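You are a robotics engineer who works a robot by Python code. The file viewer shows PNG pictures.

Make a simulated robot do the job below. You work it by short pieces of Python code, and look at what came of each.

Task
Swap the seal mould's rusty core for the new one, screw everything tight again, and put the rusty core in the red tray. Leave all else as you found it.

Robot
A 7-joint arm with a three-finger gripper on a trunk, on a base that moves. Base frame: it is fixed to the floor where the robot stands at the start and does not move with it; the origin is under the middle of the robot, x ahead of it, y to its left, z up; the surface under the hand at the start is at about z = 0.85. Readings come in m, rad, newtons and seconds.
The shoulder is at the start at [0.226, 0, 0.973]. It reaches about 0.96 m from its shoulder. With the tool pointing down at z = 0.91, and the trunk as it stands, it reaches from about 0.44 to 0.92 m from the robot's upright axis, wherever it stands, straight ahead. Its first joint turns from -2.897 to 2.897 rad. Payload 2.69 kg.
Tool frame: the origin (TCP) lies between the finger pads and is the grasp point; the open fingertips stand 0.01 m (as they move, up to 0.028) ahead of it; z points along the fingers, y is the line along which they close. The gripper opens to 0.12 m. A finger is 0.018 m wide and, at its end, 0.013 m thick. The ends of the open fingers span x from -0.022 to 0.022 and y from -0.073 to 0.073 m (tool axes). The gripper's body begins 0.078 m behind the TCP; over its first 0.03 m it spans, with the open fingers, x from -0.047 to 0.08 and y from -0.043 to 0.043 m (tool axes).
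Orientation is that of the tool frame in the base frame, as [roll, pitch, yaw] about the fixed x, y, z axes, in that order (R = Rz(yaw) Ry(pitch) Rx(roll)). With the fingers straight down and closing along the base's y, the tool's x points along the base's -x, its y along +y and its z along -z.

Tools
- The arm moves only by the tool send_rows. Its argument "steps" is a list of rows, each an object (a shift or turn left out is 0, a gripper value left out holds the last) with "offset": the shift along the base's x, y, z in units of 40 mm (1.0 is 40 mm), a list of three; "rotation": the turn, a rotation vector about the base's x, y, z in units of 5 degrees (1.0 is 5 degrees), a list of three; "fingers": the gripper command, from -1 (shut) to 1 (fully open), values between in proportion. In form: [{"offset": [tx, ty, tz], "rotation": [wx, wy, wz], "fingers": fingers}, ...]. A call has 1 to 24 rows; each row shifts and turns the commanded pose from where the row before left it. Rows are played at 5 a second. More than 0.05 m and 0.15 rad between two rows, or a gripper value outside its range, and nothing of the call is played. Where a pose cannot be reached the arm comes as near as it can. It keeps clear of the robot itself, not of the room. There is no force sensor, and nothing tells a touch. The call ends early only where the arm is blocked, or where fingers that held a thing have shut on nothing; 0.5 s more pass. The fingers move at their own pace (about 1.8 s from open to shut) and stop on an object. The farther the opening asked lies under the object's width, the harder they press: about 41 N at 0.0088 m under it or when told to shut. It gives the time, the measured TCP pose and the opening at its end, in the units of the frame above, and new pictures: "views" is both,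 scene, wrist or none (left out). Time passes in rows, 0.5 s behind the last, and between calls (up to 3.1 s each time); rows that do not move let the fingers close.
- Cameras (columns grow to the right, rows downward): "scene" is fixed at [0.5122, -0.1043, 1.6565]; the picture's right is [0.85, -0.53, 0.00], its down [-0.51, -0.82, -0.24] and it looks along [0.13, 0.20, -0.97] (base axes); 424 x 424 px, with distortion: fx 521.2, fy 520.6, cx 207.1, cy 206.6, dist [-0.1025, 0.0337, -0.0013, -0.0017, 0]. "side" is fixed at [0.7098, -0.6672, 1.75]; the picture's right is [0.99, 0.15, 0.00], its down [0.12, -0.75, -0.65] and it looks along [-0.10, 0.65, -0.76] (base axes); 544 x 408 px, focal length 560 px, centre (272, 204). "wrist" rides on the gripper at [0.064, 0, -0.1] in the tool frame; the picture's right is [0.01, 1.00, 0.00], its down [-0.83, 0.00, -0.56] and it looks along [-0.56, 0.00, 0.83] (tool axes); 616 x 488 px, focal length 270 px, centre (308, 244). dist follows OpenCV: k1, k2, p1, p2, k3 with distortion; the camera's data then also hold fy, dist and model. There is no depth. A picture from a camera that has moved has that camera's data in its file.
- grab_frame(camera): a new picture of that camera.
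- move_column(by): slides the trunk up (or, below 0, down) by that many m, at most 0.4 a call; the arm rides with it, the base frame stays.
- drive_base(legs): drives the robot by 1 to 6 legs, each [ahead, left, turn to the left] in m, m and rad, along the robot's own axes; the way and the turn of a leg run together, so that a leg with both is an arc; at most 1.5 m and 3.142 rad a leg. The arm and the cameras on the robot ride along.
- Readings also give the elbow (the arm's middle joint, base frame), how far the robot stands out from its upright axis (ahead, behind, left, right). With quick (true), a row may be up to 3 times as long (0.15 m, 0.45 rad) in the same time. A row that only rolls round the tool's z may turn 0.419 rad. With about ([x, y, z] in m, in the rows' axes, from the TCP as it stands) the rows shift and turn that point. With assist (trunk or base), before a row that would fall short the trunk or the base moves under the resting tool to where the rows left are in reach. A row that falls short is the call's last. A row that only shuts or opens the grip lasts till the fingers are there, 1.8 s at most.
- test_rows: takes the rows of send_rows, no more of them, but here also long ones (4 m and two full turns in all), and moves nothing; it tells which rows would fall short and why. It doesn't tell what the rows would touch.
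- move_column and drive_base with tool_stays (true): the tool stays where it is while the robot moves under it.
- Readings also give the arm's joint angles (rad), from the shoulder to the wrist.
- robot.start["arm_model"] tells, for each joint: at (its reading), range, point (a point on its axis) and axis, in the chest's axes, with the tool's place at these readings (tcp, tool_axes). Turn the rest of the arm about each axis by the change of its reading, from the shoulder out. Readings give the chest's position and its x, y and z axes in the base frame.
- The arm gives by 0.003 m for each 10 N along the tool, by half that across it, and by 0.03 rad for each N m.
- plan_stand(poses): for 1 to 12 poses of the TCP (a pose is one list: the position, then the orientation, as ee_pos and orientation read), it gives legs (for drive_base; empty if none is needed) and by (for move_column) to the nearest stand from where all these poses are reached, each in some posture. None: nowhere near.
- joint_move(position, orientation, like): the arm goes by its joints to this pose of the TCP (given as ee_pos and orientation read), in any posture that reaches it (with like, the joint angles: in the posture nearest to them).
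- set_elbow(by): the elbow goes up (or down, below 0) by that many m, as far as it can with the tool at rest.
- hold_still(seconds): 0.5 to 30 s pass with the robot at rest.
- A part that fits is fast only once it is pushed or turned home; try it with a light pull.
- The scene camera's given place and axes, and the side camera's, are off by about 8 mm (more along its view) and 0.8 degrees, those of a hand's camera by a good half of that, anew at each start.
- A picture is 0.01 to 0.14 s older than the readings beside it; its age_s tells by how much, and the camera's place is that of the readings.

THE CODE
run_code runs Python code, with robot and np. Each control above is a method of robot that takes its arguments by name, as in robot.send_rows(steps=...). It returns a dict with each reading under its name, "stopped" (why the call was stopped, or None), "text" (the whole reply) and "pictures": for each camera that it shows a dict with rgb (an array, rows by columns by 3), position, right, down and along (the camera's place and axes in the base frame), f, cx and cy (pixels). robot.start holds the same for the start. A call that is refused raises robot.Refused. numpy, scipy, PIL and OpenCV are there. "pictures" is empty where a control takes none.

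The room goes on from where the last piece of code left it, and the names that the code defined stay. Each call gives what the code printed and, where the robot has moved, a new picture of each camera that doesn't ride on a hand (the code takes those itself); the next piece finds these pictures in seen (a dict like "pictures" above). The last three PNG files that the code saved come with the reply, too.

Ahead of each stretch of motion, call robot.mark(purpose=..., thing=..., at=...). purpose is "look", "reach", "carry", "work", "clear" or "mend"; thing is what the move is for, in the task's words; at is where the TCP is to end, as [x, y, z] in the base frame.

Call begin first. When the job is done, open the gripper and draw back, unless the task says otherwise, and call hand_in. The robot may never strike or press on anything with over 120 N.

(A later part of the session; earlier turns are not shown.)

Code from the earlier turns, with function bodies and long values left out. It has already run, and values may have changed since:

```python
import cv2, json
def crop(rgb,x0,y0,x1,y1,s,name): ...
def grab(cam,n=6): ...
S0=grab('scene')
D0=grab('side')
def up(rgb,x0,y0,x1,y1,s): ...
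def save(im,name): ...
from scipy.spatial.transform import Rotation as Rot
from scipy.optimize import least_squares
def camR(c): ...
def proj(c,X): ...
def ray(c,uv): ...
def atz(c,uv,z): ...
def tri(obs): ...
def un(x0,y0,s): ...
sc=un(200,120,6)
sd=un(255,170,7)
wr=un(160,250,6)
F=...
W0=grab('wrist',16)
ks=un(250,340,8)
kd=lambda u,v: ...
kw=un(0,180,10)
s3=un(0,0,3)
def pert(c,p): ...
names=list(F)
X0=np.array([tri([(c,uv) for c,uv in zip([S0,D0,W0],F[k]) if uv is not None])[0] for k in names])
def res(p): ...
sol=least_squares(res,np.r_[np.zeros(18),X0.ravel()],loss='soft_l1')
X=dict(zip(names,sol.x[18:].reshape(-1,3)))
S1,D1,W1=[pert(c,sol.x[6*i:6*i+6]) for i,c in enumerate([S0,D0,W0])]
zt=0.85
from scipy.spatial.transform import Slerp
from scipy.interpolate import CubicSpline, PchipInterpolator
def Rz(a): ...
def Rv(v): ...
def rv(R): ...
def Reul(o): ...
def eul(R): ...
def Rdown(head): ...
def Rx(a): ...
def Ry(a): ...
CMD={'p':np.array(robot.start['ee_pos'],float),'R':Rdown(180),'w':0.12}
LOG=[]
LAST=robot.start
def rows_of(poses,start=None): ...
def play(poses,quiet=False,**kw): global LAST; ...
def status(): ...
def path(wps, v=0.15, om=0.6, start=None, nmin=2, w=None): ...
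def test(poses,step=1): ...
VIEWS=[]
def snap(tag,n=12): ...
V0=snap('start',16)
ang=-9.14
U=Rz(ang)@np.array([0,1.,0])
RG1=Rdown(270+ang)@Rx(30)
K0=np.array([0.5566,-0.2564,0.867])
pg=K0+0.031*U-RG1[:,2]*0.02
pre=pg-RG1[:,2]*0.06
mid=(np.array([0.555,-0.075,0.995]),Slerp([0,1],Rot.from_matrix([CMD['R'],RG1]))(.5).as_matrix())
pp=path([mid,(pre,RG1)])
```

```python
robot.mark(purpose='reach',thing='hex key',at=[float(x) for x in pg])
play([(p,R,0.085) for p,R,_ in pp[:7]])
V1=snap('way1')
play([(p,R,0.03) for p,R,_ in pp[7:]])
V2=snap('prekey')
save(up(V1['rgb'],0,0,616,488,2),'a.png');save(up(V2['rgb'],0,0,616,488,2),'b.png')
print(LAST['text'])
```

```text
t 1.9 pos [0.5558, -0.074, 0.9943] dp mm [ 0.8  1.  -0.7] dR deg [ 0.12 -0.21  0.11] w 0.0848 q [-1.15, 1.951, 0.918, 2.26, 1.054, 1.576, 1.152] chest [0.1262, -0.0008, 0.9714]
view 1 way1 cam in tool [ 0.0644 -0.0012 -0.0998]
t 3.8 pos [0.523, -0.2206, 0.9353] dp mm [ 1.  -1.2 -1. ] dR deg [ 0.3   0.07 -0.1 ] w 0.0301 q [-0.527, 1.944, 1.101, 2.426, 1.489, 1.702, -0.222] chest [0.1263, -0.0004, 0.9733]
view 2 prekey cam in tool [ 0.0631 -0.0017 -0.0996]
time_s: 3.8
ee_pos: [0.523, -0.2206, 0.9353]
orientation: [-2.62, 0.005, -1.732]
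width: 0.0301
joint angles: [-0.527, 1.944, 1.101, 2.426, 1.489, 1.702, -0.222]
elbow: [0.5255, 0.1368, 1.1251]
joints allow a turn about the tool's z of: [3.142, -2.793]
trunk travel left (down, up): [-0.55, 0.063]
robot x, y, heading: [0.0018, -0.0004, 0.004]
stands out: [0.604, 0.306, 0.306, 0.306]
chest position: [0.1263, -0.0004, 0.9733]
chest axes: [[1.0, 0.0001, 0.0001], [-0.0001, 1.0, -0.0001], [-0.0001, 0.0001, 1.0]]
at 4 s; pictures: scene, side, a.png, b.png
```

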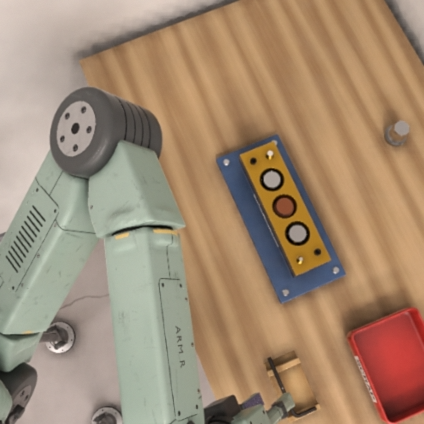

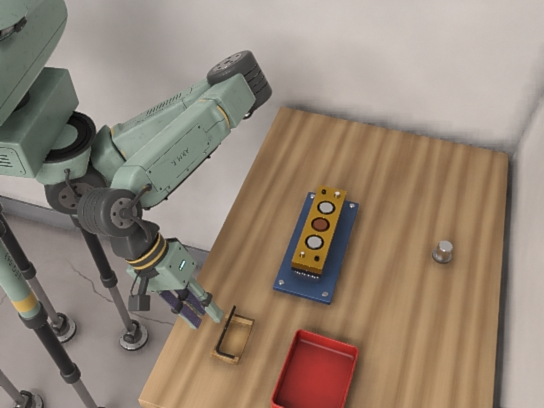

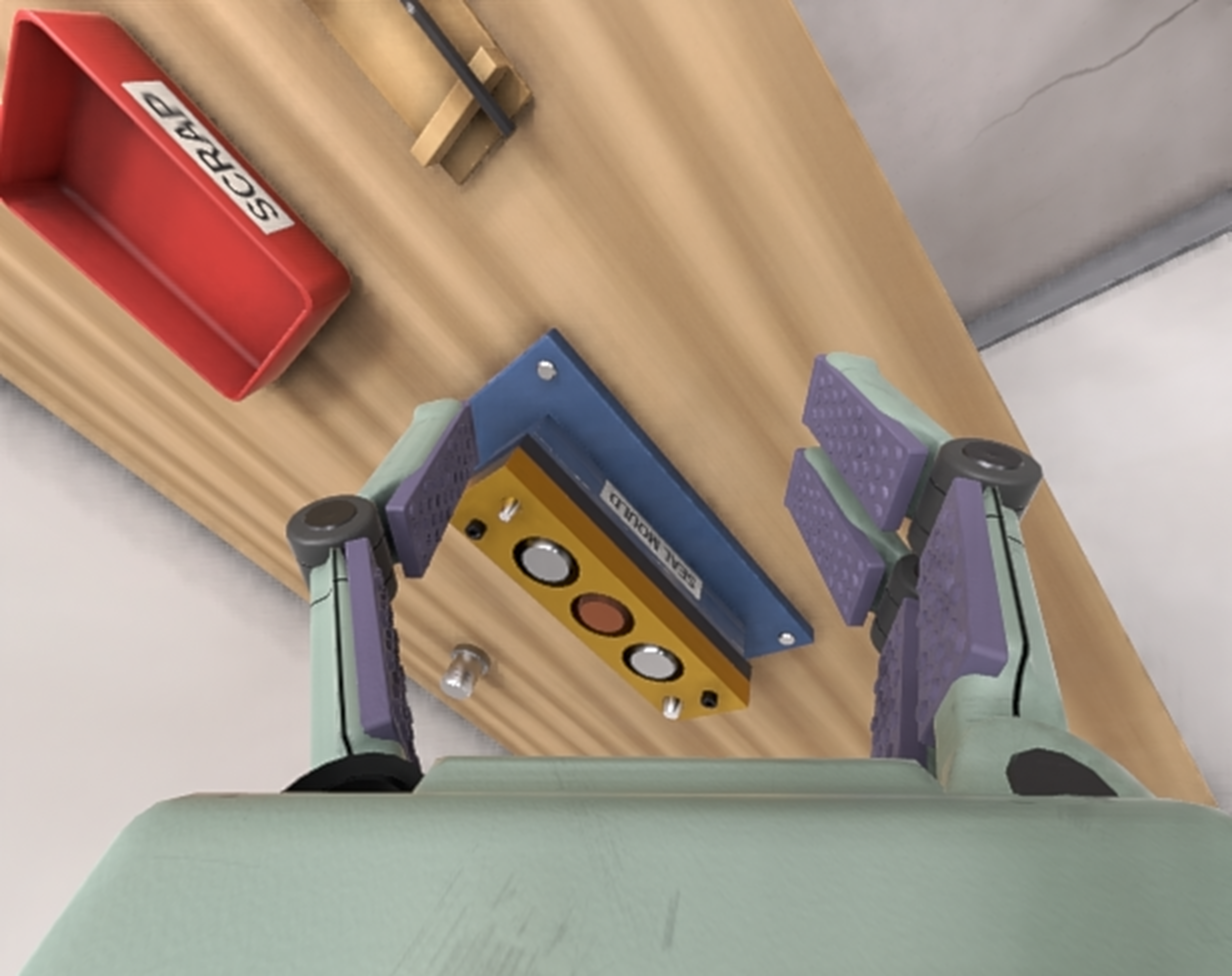

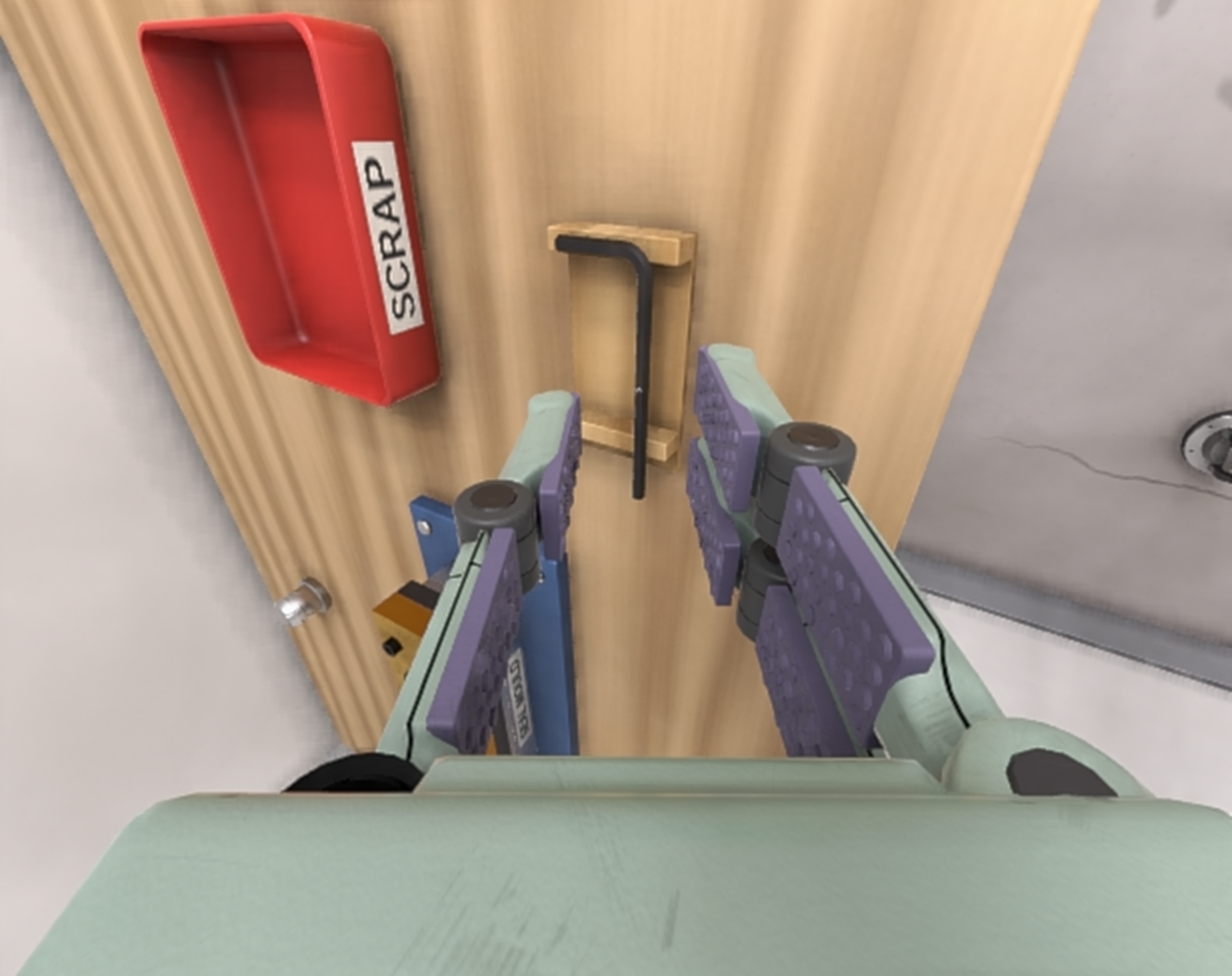

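```python
def camincmd():
  for c in VIEWS:
    R=c['cmd']['R']; print(c['tag'],R.T@(c['position']-c['cmd']['p']),np.degrees(rv((R.T@camR(c))@(V0['cmd']['R'].T@camR(V0)).T)), np.degrees(rv((c['R'].T@camR(c))@(V0['R'].T@camR(V0)).T)))
camincmd()
def gam(im,g=.6): return (255*(np.clip(im,0,255)/255.)**g).astype(np.uint8)
save(gam(up(V2['f32'],260,100,380,260,9)),'a.png')
save(up(V1['rgb'],210,155,420,370,6),'b.png')
save(gam(up(V1['f32'],150,0,280,100,10)),'c.png')
```

```text
start [ 0.062 -0.    -0.099] [0. 0. 0.] [0. 0. 0.]
way1 [ 0.0637 -0.0008 -0.0988] [-0.0364 -0.2936 -0.1597] [-0.037  -0.0368 -0.147 ]
prekey [ 0.0645 -0.0022 -0.098 ] [-0.1228 -0.1981  0.192 ] [ 0.0258  0.0021 -0.0684]
at 4 s; pictures: a.png, b.png, c.png
```

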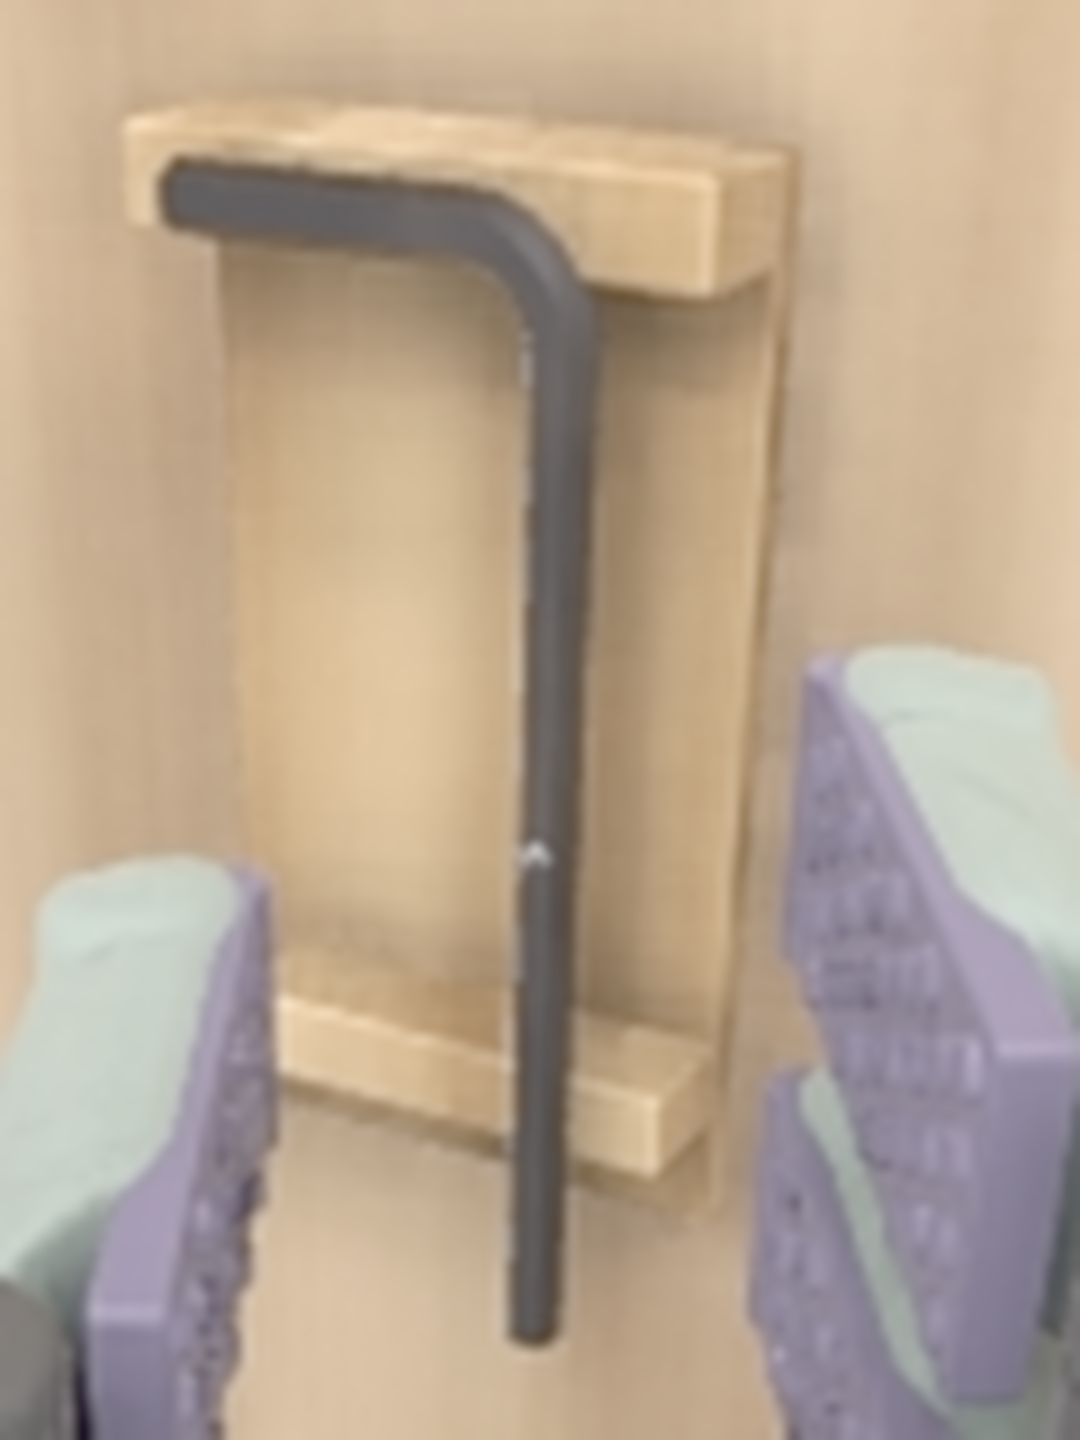

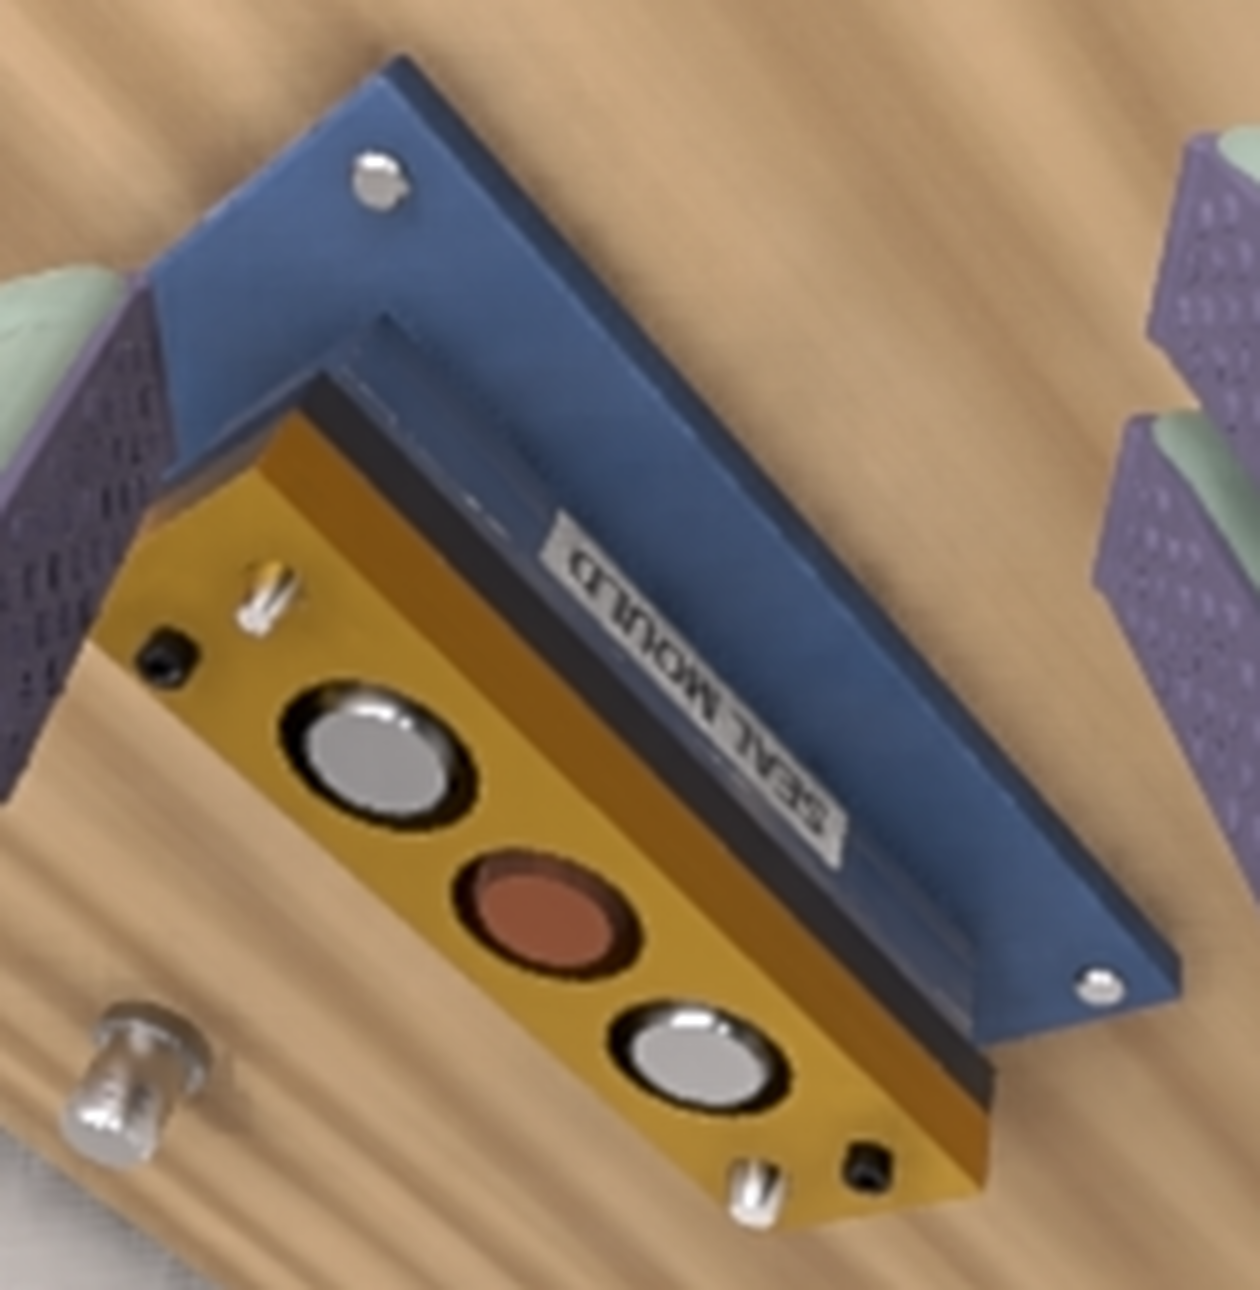

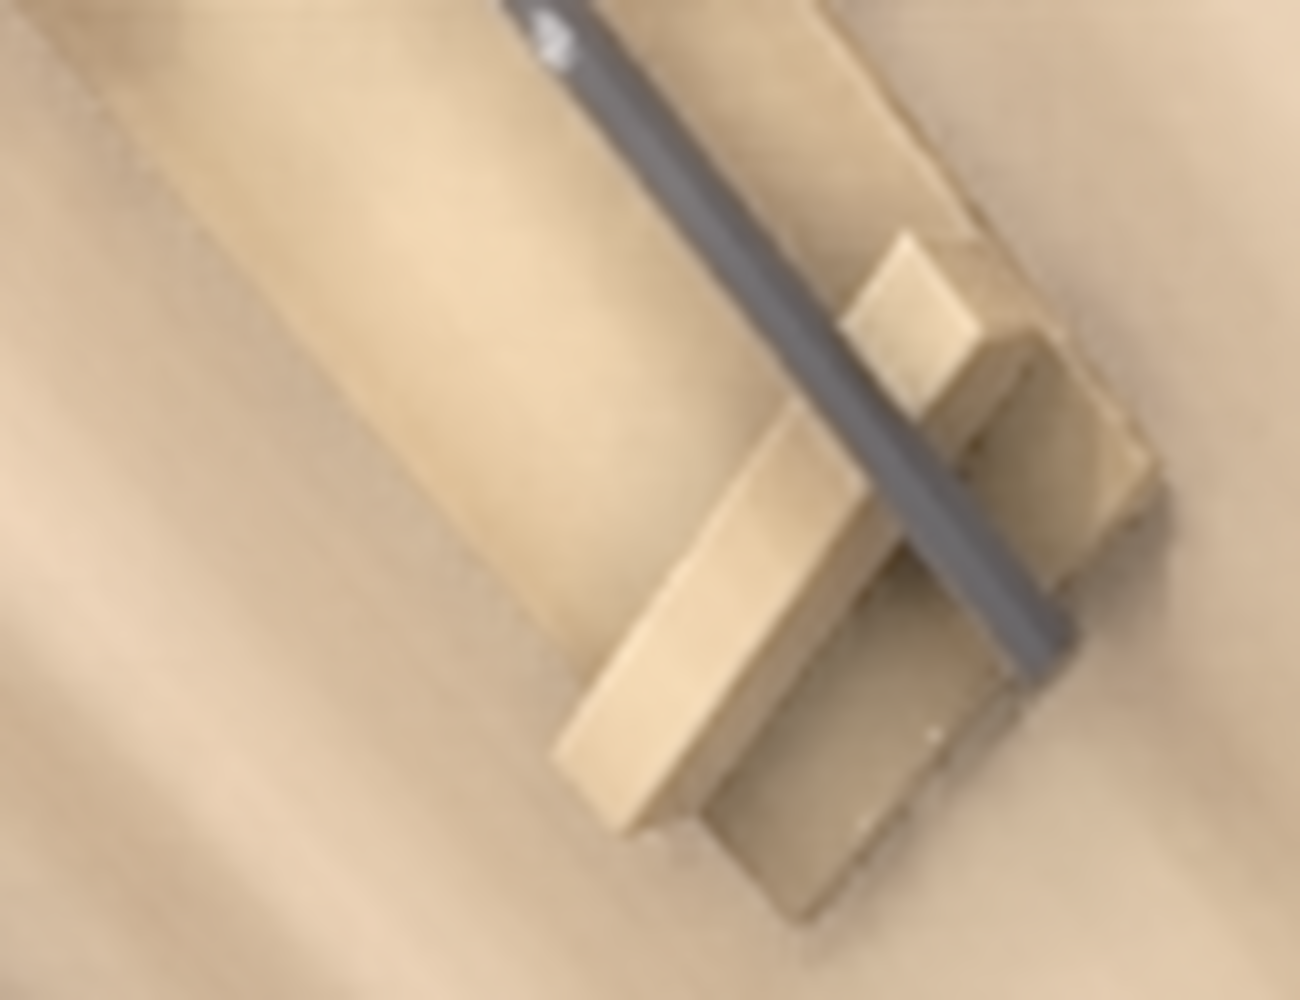

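```python
OBS={}  # name -> {view: uv}; views: 'S','D', or index in VIEWS
for k,v in F.items(): OBS[k]={c:uv for c,uv in zip(['S','D',0],v) if uv is not None}
def add(view,f,d):
    for k,uv in d.items(): OBS.setdefault(k,{})[view]=f(*uv)
add(1,un(210,155,6),dict(screwL=(866,1173),screwR=(161,666),pinL=(752,1215),pinR=(255,622),coreL=(699,1065),coreM=(542,921),coreR=(376,762),bNL=(1100,991),bNR=(378,186),yNL=(984,1190),yNR=(256,466),
   labR0=(561,510),labR1=(539,557),labL0=(848,821),labL1=(839,872),dNR0=(323,371),dNR1=(298,408),dNL0=(996,1071),dNL1=(991,1118),baseNR0=(404,52),baseNR1=(385,74),baseNL1=(1182,995),baseNL0=(1182,960),blkNR0=(385,313)))
add(0,wr,dict(labR0=(450,264),labR1=(436,315),labL0=(877,317),labL1=(878,367),dNR0=(147,314),dNR1=(122,357),dNL0=(1133,428),dNL1=(1139,473),baseNL1=(1268,247),baseNL0=(1258,217),blkNR0=(219,231)))
add(1,un(150,0,10),dict(keydot=(552,38),keyend=(1056,664),rail1FL=(625,836),rail1FR=(551,757),rail1NL=(983,333),rail1NR=(906,229),standFL=(800,924),standNL=(1158,464)))
add(0,kw,dict(standNL=(980,277)))
add(2,un(260,100,9),dict(keydot=(536,854),keyend=(533,1333),keytip=(168,193),rail1NL=(658,1178),rail1NR=(662,1099),rail2FL=(130,226),rail2FR=(125,121),rail2NL=(713,296),rail2NR=(720,174)))
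add('S',ks,dict(rail2FR=(565,548),rail2NR=(317,660)))
add('S',sc,dict(baseNR1=(490,1102),baseNL1=(99,236)))
add('D',sd,dict(baseNR1=(127,818)))
save(up(V2['rgb'],130,235,300,385,8),'a.png')
```

```text
at 4 s; pictures: a.png
```

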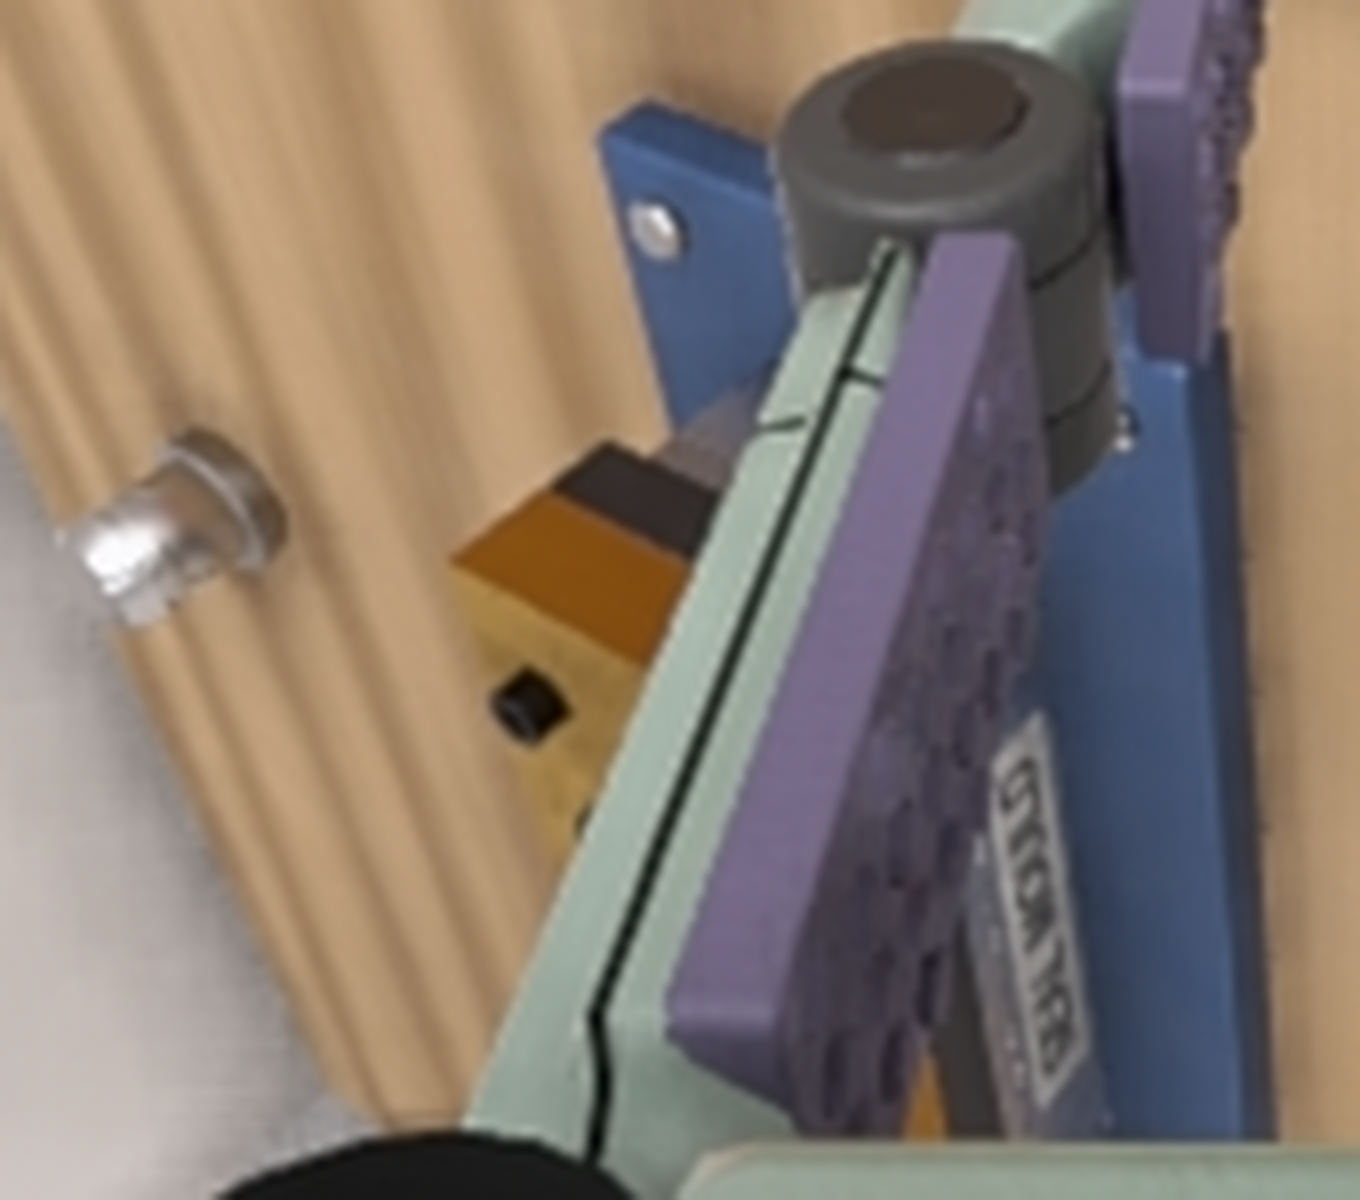

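```python
add(2,un(130,235,8),dict(bFR=(650,232),yFR=(449,559),screwR=(513,720),labR0=(1039,709),labR1=(987,757),labL0=(1089,1058),labL1=(1046,1108)))
for c,n in zip([V0,V1,V2],'abc'):
    x0={'a':(110,420),'b':(175,380),'c':(225,330)}[n]
    save(np.hstack([up(c['rgb'],x0[0],165,x0[0]+100,345,7),up(c['rgb'],x0[1],165,x0[1]+130,345,7)]),n+'.png')
```

```text
at 4 s; pictures: a.png, b.png, c.png
```

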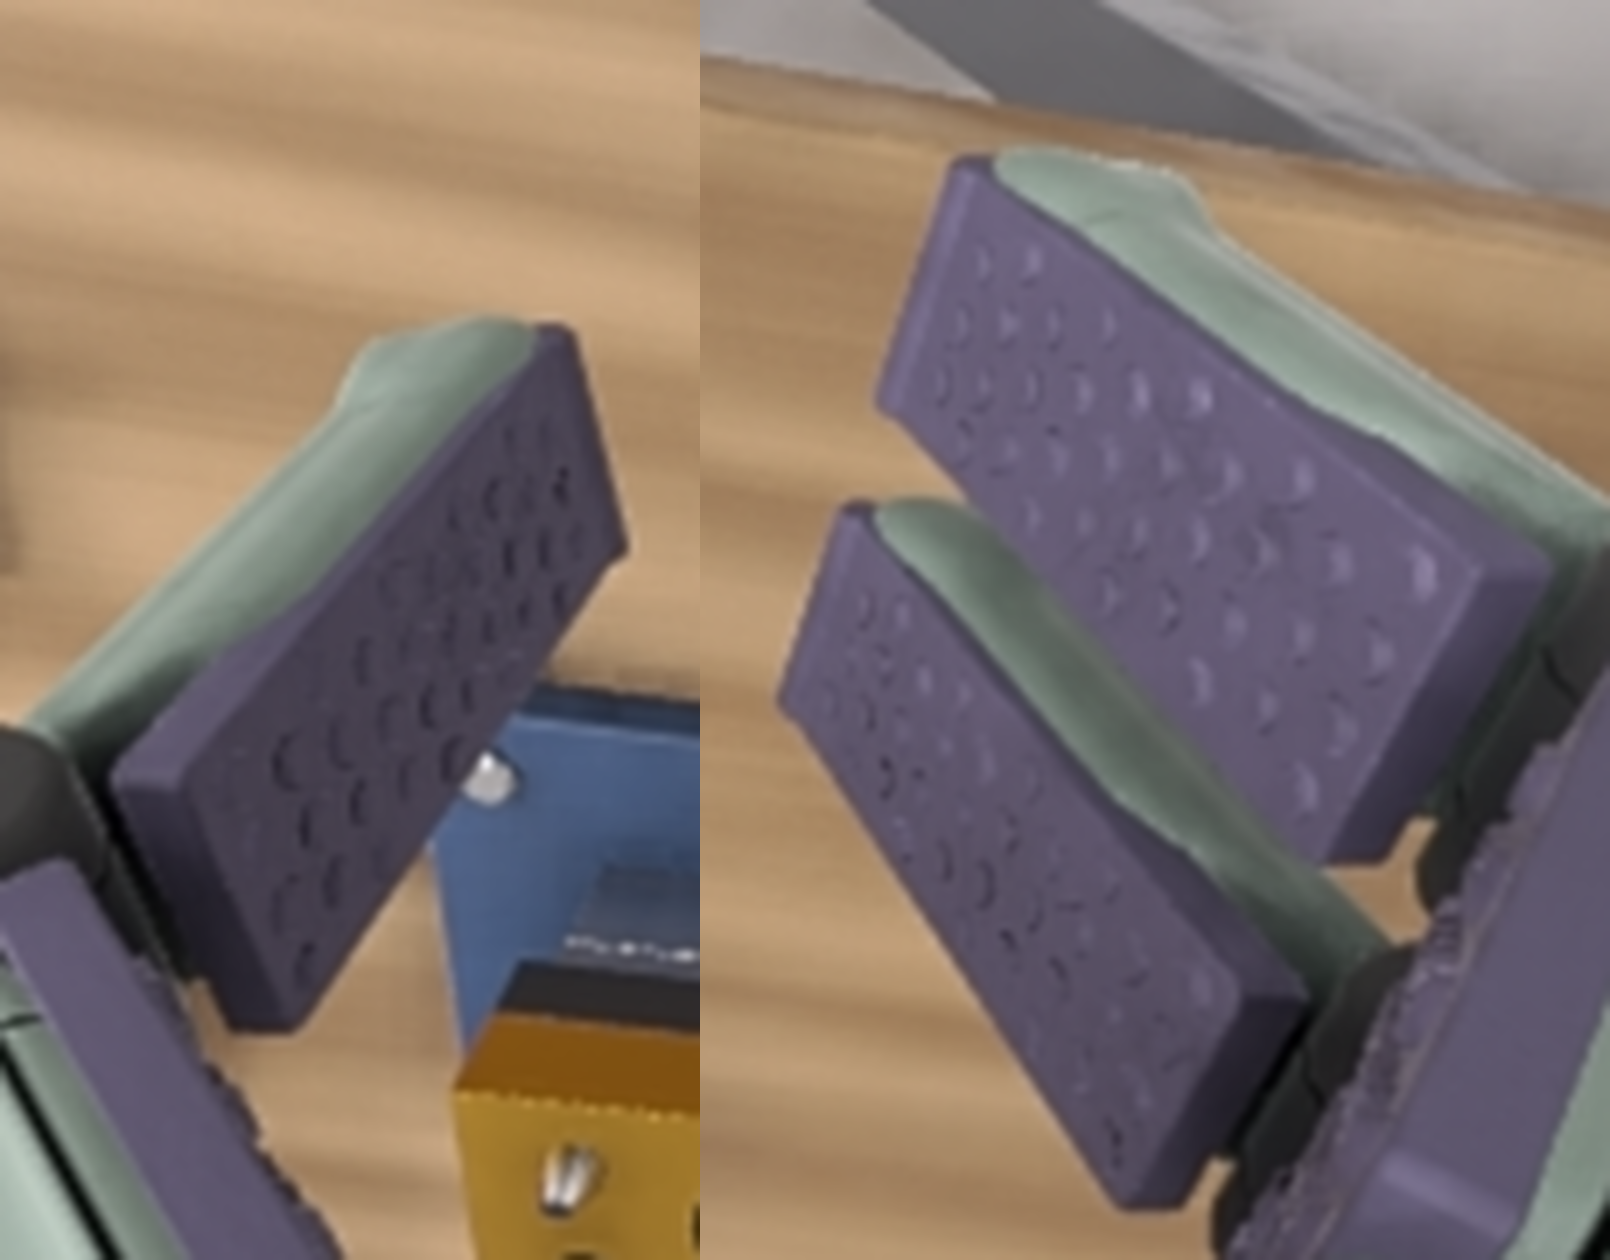

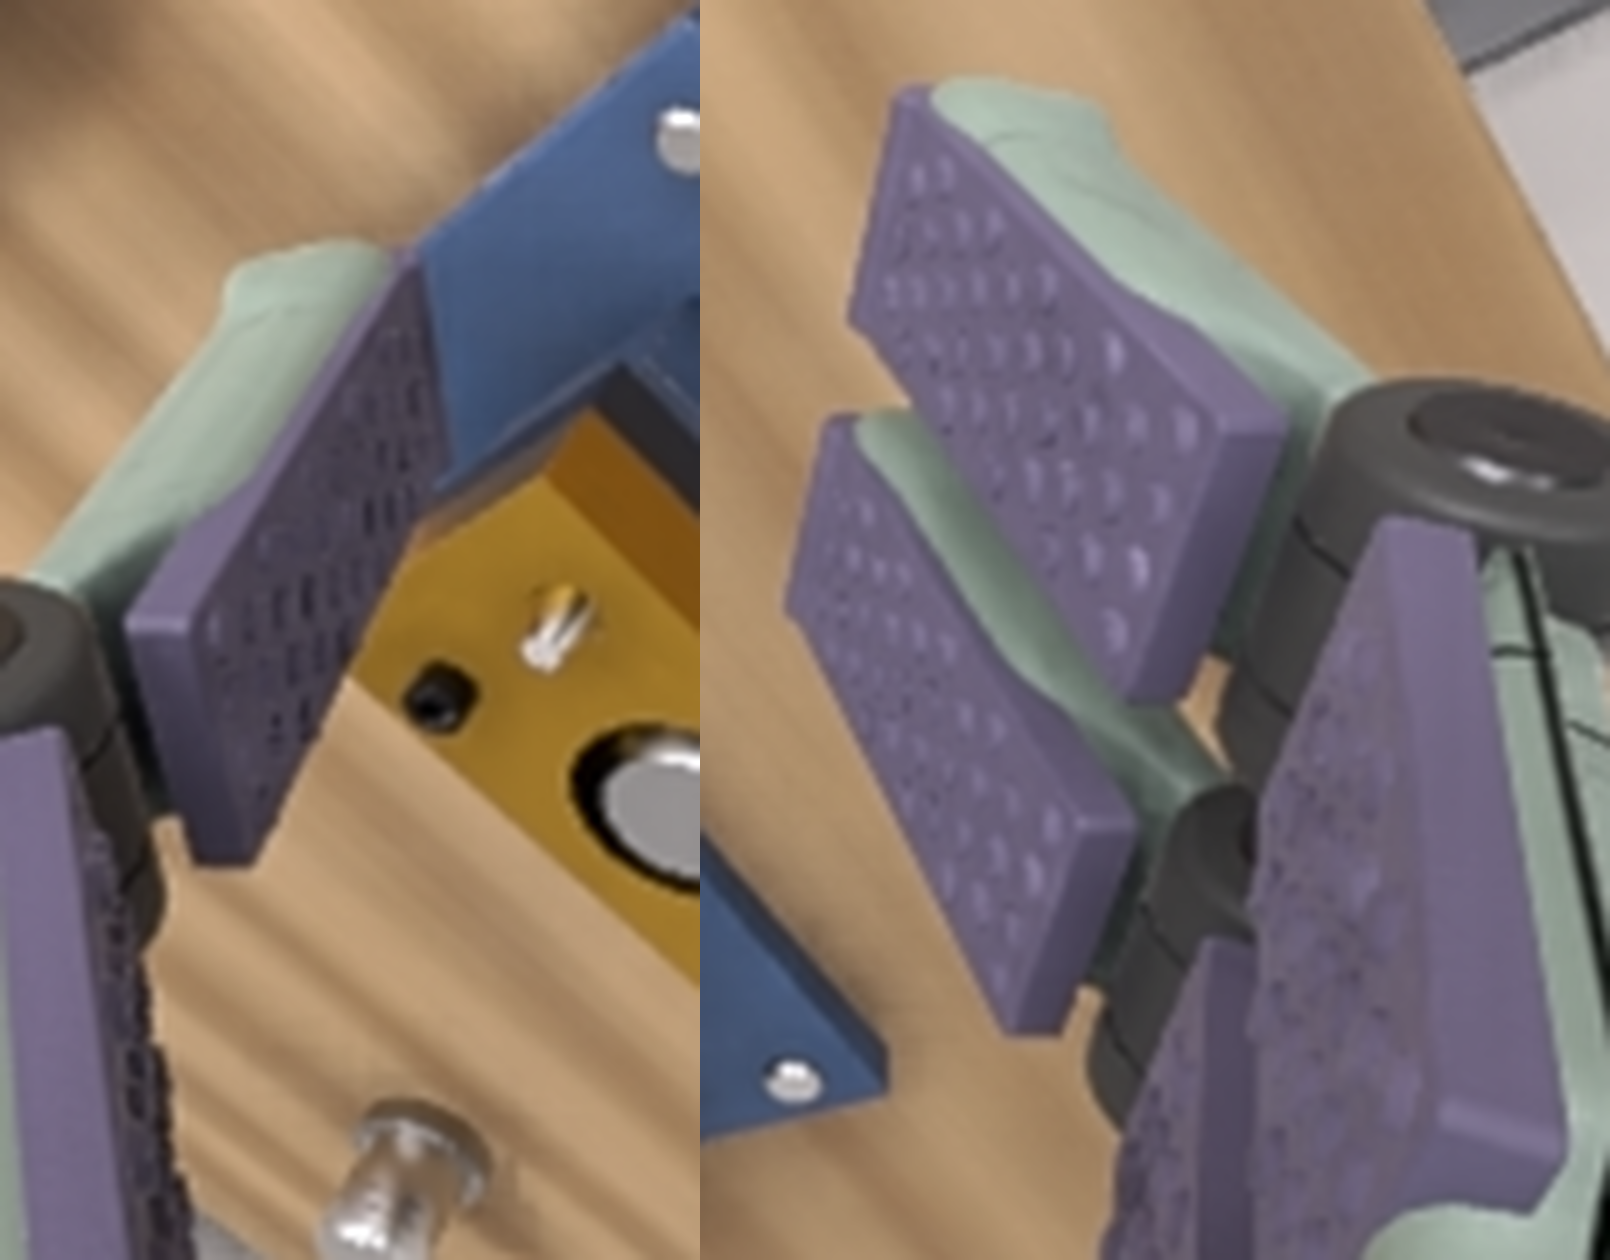

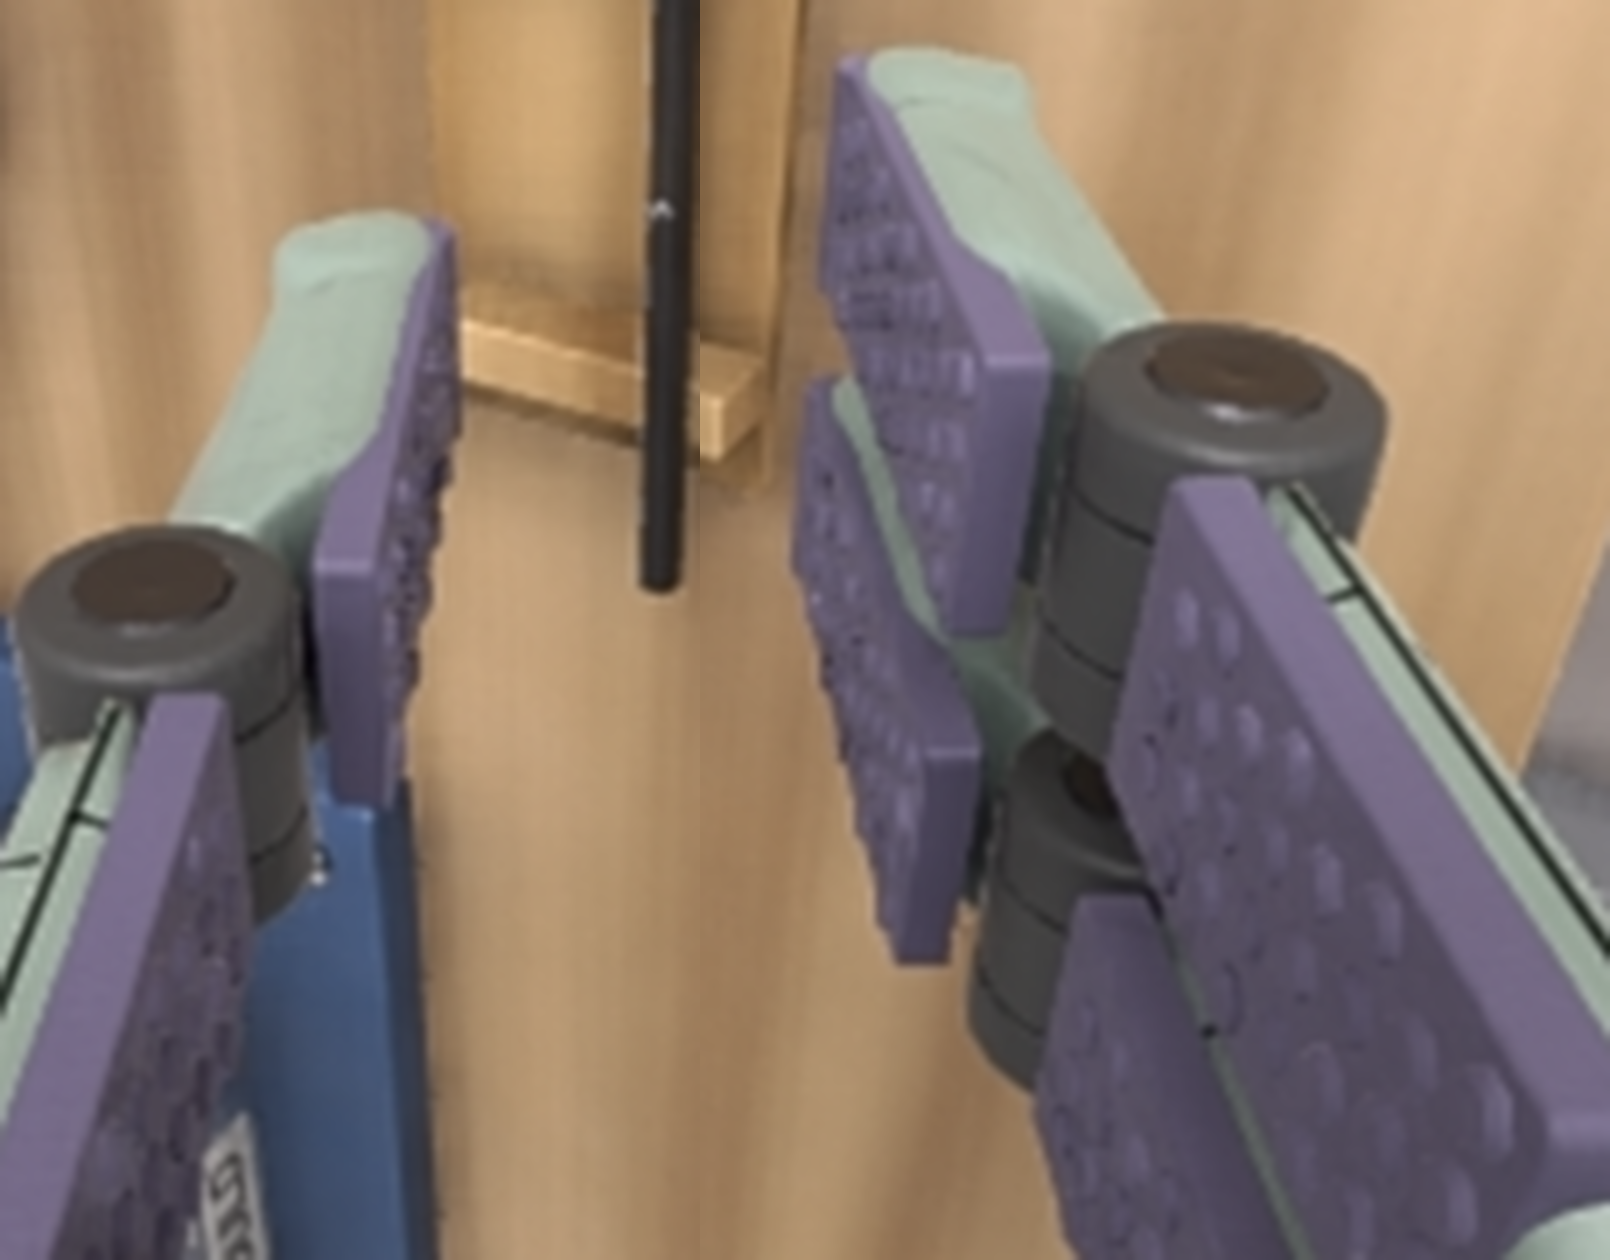

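```python
padraw={0:((110,420),[(573,324),(630,551),(184,785),(294,1034),(955,155),(875,408),(1477,568),(1318,866),(845,502),(777,705),(1241,996),(1122,1211)]),
1:((175,380),[(421,247),(456,465),(189,628),(253,868),(896,87),(848,322),(1221,430),(1124,703),(828,416),(784,608),(1081,823),(1008,1037)]),
2:((225,330),[(454,219),(460,425),(375,566),(386,807),(838,58),(820,288),(984,357),(949,636),(810,380),(793,568),(923,752),(898,966)])}
PAD={i:np.array([un(x0[0],165,7)(u,v) if u<700 else un(x0[1],165,7)(u-700,v) for u,v in l]) for i,(x0,l) in padraw.items()}
def padpts(w,zt,a,c,L,dy):
    o=[]
    for xc,s in((0,-1),(c,1),(-c,1)):
        y=s*(w/2+dy); o+=[(xc+a,y,zt),(xc-a,y,zt),(xc+a,y,zt-L),(xc-a,y,zt-L)]
    return np.array(o)
tN=np.mean([c['R'].T@(c['position']-c['p']) for c in VIEWS],0); RN=Rot.from_matrix([c['R'].T@camR(c) for c in VIEWS]).mean().as_matrix()
print(tN,RN)
def mkcam(p,R,f=269.9,cx=307.5,cy=243.5): return dict(position=p,right=R[:,0],down=R[:,1],along=R[:,2],f=f,cx=cx,cy=cy)
def rp(p):
    c=mkcam(tN+p[:3],Rv(p[3:6])@RN); r=[]
    for i in range(3): r+=list(((proj(c,padpts([.12,.085,.03][i],p[6+i],*p[9:13]))-PAD[i])/.4).ravel())
    r.append((p[6]-.010)/.0005)
    return np.array(r)
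s=least_squares(rp,np.r_[np.zeros(6),.01,.02,.028,.009,.013,.035,0],x_scale=.001)
print(s.x,np.sqrt(np.diag(np.linalg.inv(s.jac.T@s.jac))),s.cost); print(tN+s.x[:3],np.degrees(s.x[3:6])); print(np.round(s.fun,1))
```

```text
[ 0.0632 -0.001  -0.0995] [[ 0.0048 -0.8309 -0.5565]
 [ 1.      0.004   0.0027]
 [-0.     -0.5565  0.8309]]
[ 0.0014 -0.0054 -0.0085 -0.0006  0.0319 -0.0053  0.01    0.0229  0.0291  0.0087  0.0129  0.049   0.0015] [0.0002 0.0002 0.0006 0.0012 0.0016 0.0011 0.0005 0.0005 0.0005 0.     0.     0.0002 0.0001] 193.93912375337763
[ 0.0646 -0.0064 -0.108 ] [-0.0329  1.8286 -0.3015]
[-1.   0.4 -2.8 -3.3  0.4 -3.2  0.7  3.  -2.2  2.4 -0.2 -3.  -0.6 -1.9 -1.6  1.  -1.   0.2  1.6 -3.   2.1 -0.4  1.5  4.2 -2.2  2.2 -4.2 -2.4  3.5 -1.7  1.8
  2.7  1.   2.8  1.1 -1.  -2.  -3.8 -1.6  1.   0.8  0.4  2.5 -1.8 -0.5  1.  -0.7  3.1 -4.9  1.9 -4.8 -0.4  3.6 -0.8  4.3  0.6  4.1  2.1  3.  -2.  -1.5  0.4
 -3.5  0.   3.3 -0.7  3.  -2.8 -0.4  0.5 -2.7  1.3  0. ]
at 4 s; pictures: none, as the robot has not moved
```

```python
def padpts(w,zt,a,c,L,dy,dy2,a2):
    o=[]
    for xc,s in((0,-1),(c,1),(-c,1)):
        y=s*(w/2+dy);y2=s*(w/2+dy2); o+=[(xc+a,y,zt),(xc-a,y,zt),(xc+a2,y2,zt-L),(xc-a2,y2,zt-L)]
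    return np.array(o)
def rp(p):
    c=mkcam(tN+p[:3],Rv(p[3:6])@RN); r=[]
    for i in range(3): r+=list(((proj(c,padpts([.12,.085,.03][i],p[6+i],*p[9:15]))-PAD[i])/.4).ravel())
    r.append((p[6]-.010)/.0005)
    return np.array(r)
s=least_squares(rp,np.r_[np.zeros(6),.01,.02,.028,.009,.013,.035,0,0,.009],x_scale=.001)
print(s.x,np.sqrt(np.diag(np.linalg.inv(s.jac.T@s.jac))),s.cost); print(tN+s.x[:3],np.degrees(s.x[3:6])); print(np.round(s.fun,1))
padsol=s.x.copy()
def toolprior(c):
    # mean of the reading and of the picture's own camera data
    R2=camR(c)@RN.T; R=Rot.from_matrix([c['R'],R2]).mean().as_matrix()
    p2=c['position']-R@tN
    return (c['p']+p2)/2,R
def BA(usepads=True,verbose=True):
    names=[k for k in OBS if len(OBS[k])>=2]; vs=sorted({v for k in names for v in OBS[k] if not isinstance(v,str)})
    pri={v:toolprior(VIEWS[v]) for v in vs}
    def cams(p):
        C={'S':pert(S0,p[15:21]),'D':pert(D0,p[21:27])}
        for j,v in enumerate(vs):
            d=p[27+6*j:33+6*j]; R=Rv(d[3:])@pri[v][1]
            C[v]=mkcam(pri[v][0]+d[:3]+R@(tN+p[:3]),R@Rv(p[3:6])@RN)
        return C
    n0=27+6*len(vs); p0=np.zeros(n0); p0[6:15]=padsol[6:]; p0[15:27]=sol.x[:12]
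    C=cams(p0); X0=np.array([tri([(C[v],uv) for v,uv in OBS[k].items()])[0] for k in names])
    idx={v:[i for i,k in enumerate(names) if v in OBS[k]] for v in C}; uv={v:np.array([OBS[names[i]][v] for i in idx[v]]) for v in C}
    def res(p):
        C=cams(p); X=p[n0:].reshape(-1,3)
        r=[((proj(C[v],X[idx[v]])-uv[v])/.4).ravel() for v in C]
        r+=[p[:3]/.004,p[3:6]/.007,p[15:18]/.007,p[18:21]/.01,p[21:24]/.007,p[24:27]/.01]
        d=p[27:n0].reshape(-1,6); r+=[d[:,:3].ravel()/.0007,d[:,3:].ravel()/.0015]
        r.append(rp(p[:15])*(.6 if usepads else .001))
        return np.concatenate(r)
    s=least_squares(res,np.r_[p0,X0.ravel()],loss='soft_l1',x_scale=.001)
    X=dict(zip(names,s.x[n0:].reshape(-1,3)))
    sdv=np.sqrt(np.diag(np.linalg.pinv(s.jac.T@s.jac)))
    print('cost',s.cost,len(s.fun),'mount',tN+s.x[:3],np.degrees(s.x[3:6]),'sd',sdv[:3],np.degrees(sdv[3:6]),'pads',s.x[6:15])
    if verbose: print(s.x[15:n0].reshape(-1,6))
    return s.x,X,cams(s.x)
pa,Xa,Ca=BA(False); pb,Xb,Cb=BA(True)
for k in Xa: print(k,Xa[k],Xb[k])
```

```text
[ 0.0034 -0.0046 -0.0051  0.0038  0.0086 -0.0014  0.01    0.0226  0.0285  0.0091  0.013   0.0465  0.0004  0.002   0.0086] [0.0002 0.0002 0.0006 0.0013 0.0024 0.0011 0.0005 0.0005 0.0005 0.0001 0.     0.0002 0.0001 0.0001 0.    ] 22.01681398115904
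[ 0.0666 -0.0056 -0.1045] [ 0.2171  0.4931 -0.0821]
[ 0.1  0.8  0.3  0.2 -0.5 -1.5  0.7  0.2 -0.1  0.6 -0.6 -0.3  0.6  0.9 -1.2 -0.  -1.   0.4 -0.1 -0.   0.8 -0.4  0.2  0.5  0.1  1.2 -0.7 -0.2  0.2 -0.5 -0.4
  0.4  0.9 -0.2 -0.3  0.4  0.3 -2.3  0.3 -0.4 -0.2 -0.5  0.5  0.1  0.2  0.9 -0.  -0.  -0.4  0.5 -0.   1.7 -0.5  0.7  1.1 -0.8  0.9 -1.  -0.4 -0.7  0.5  2.2
 -1.6 -0.8  0.1 -1.6 -0.2 -0.8  1.2  1.1 -1.1 -1.   0. ]
cost 29.58235049125276 383 mount [ 0.0661 -0.004  -0.0999] [ 0.3393  0.4073 -0.2648] sd [0.0018 0.002  0.0035] [0.1728 0.2394 0.2644] pads [0.0134 0.0258 0.0315 0.009  0.0129 0.0459 0.0004 0.0021 0.0085]
[[-0.0003  0.001  -0.007   0.0117  0.0038 -0.0036]
 [-0.0026 -0.0039 -0.0024 -0.0049 -0.006  -0.0038]
 [-0.0002  0.0001  0.0001 -0.0003  0.      0.0002]
 [ 0.0001 -0.0001  0.0002 -0.0001 -0.0001  0.0004]
 [ 0.0001  0.     -0.0002 -0.      0.0003 -0.0004]]
cost 37.55590760808332 383 mount [ 0.0666 -0.0056 -0.1043] [ 0.2288  0.4269 -0.0959] sd [0.0003 0.0003 0.001 ] [0.0904 0.1643 0.085 ] pads [0.01   0.0226 0.0284 0.0091 0.013  0.0464 0.0003 0.0019 0.0086]
[[-0.0005 -0.0006 -0.0045  0.0127  0.0048 -0.0063]
 [-0.0041 -0.0048 -0.0014 -0.0032 -0.0044 -0.0061]
 [ 0.0001  0.0001  0.0002 -0.0005 -0.0001  0.0005]
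 [ 0.     -0.0002  0.0001 -0.0003 -0.      0.0004]
 [-0.0001  0.0001 -0.0003  0.0001  0.0002 -0.0004]]
screwL [0.7019 0.0845 0.9148] [0.7008 0.0825 0.92  ]
screwR [ 0.7038 -0.0798  0.9169] [ 0.7023 -0.0812  0.9217]
pinL [0.7287 0.0803 0.9191] [0.7275 0.0783 0.9242]
pinR [ 0.677  -0.075   0.9194] [ 0.6756 -0.0764  0.9242]
coreL [0.7099 0.0464 0.9116] [0.7087 0.0445 0.9167]
coreM [0.703  0.0017 0.9121] [ 0.7017 -0.      0.917 ]
coreR [ 0.6957 -0.042   0.9122] [ 0.6943 -0.0435  0.9171]
bNL [0.6786 0.1204 0.8566] [0.6776 0.1185 0.8621]
bFL [0.7632 0.1074 0.8567] [0.7618 0.1052 0.8621]
bNR [ 0.6432 -0.1029  0.8578] [ 0.6418 -0.1039  0.8628]
bFR [ 0.7264 -0.1165  0.8584] [ 0.7247 -0.1177  0.8633]
yNL [0.6909 0.1041 0.91  ] [0.6899 0.1021 0.9152]
yFL [0.7462 0.0959 0.9107] [0.7449 0.0938 0.9158]
yNR [ 0.6597 -0.0909  0.9108] [ 0.6583 -0.0921  0.9156]
yFR [ 0.7153 -0.0995  0.9111] [ 0.7137 -0.1009  0.9159]
keydot [ 0.5606 -0.2163  0.8652] [ 0.5592 -0.2167  0.87  ]
keyend [ 0.568  -0.1695  0.8625] [ 0.5667 -0.1702  0.8675]
keytip [ 0.5865 -0.2658  0.8635] [ 0.5849 -0.2662  0.8683]
rail1FL [ 0.6047 -0.1931  0.8597] [ 0.6032 -0.1938  0.8646]
rail1FR [ 0.6038 -0.2006  0.8597] [ 0.6023 -0.2012  0.8646]
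rail1NL [ 0.5555 -0.1854  0.8596] [ 0.5541 -0.186   0.8645]
rail1NR [ 0.5545 -0.1929  0.8595] [ 0.5531 -0.1935  0.8645]
rail2FL [ 0.5934 -0.2634  0.8599] [ 0.5917 -0.2638  0.8646]
standFL [ 0.607  -0.1825  0.8452] [ 0.6055 -0.1832  0.8501]
tabNL [0.5682 0.4276 0.8332] [0.5684 0.4243 0.84  ]
newtop [0.9464 0.0134 0.8779] [0.9443 0.0111 0.8828]
labR0 [ 0.6713 -0.0393  0.8582] [ 0.67   -0.0406  0.8633]
labR1 [ 0.6731 -0.0391  0.8701] [ 0.6718 -0.0405  0.8752]
labL0 [0.6849 0.0512 0.8589] [0.6838 0.0495 0.8641]
labL1 [0.6866 0.052  0.8707] [0.6854 0.0503 0.8759]
dNR0 [ 0.6601 -0.0908  0.8837] [ 0.6587 -0.092   0.8886]
dNR1 [ 0.6591 -0.0907  0.8955] [ 0.6577 -0.0919  0.9005]
dNL0 [0.6908 0.1045 0.8828] [0.6898 0.1026 0.8881]
dNL1 [0.691  0.1044 0.8939] [0.69   0.1025 0.8991]
baseNR1 [ 0.629  -0.1134  0.8535] [ 0.6276 -0.1144  0.8585]
baseNL1 [0.6688 0.1348 0.8521] [0.6679 0.1328 0.8576]
baseNL0 [0.6686 0.1346 0.843 ] [0.6677 0.1327 0.8485]
blkNR0 [ 0.6646 -0.0876  0.8556] [ 0.6631 -0.0887  0.8607]
standNL [ 0.558  -0.1751  0.8445] [ 0.5567 -0.1757  0.8495]
rail2FR [ 0.5922 -0.2707  0.8596] [ 0.5906 -0.2711  0.8644]
rail2NR [ 0.5438 -0.2631  0.8584] [ 0.5423 -0.2634  0.8632]
at 4 s; pictures: none, as the robot has not moved
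```

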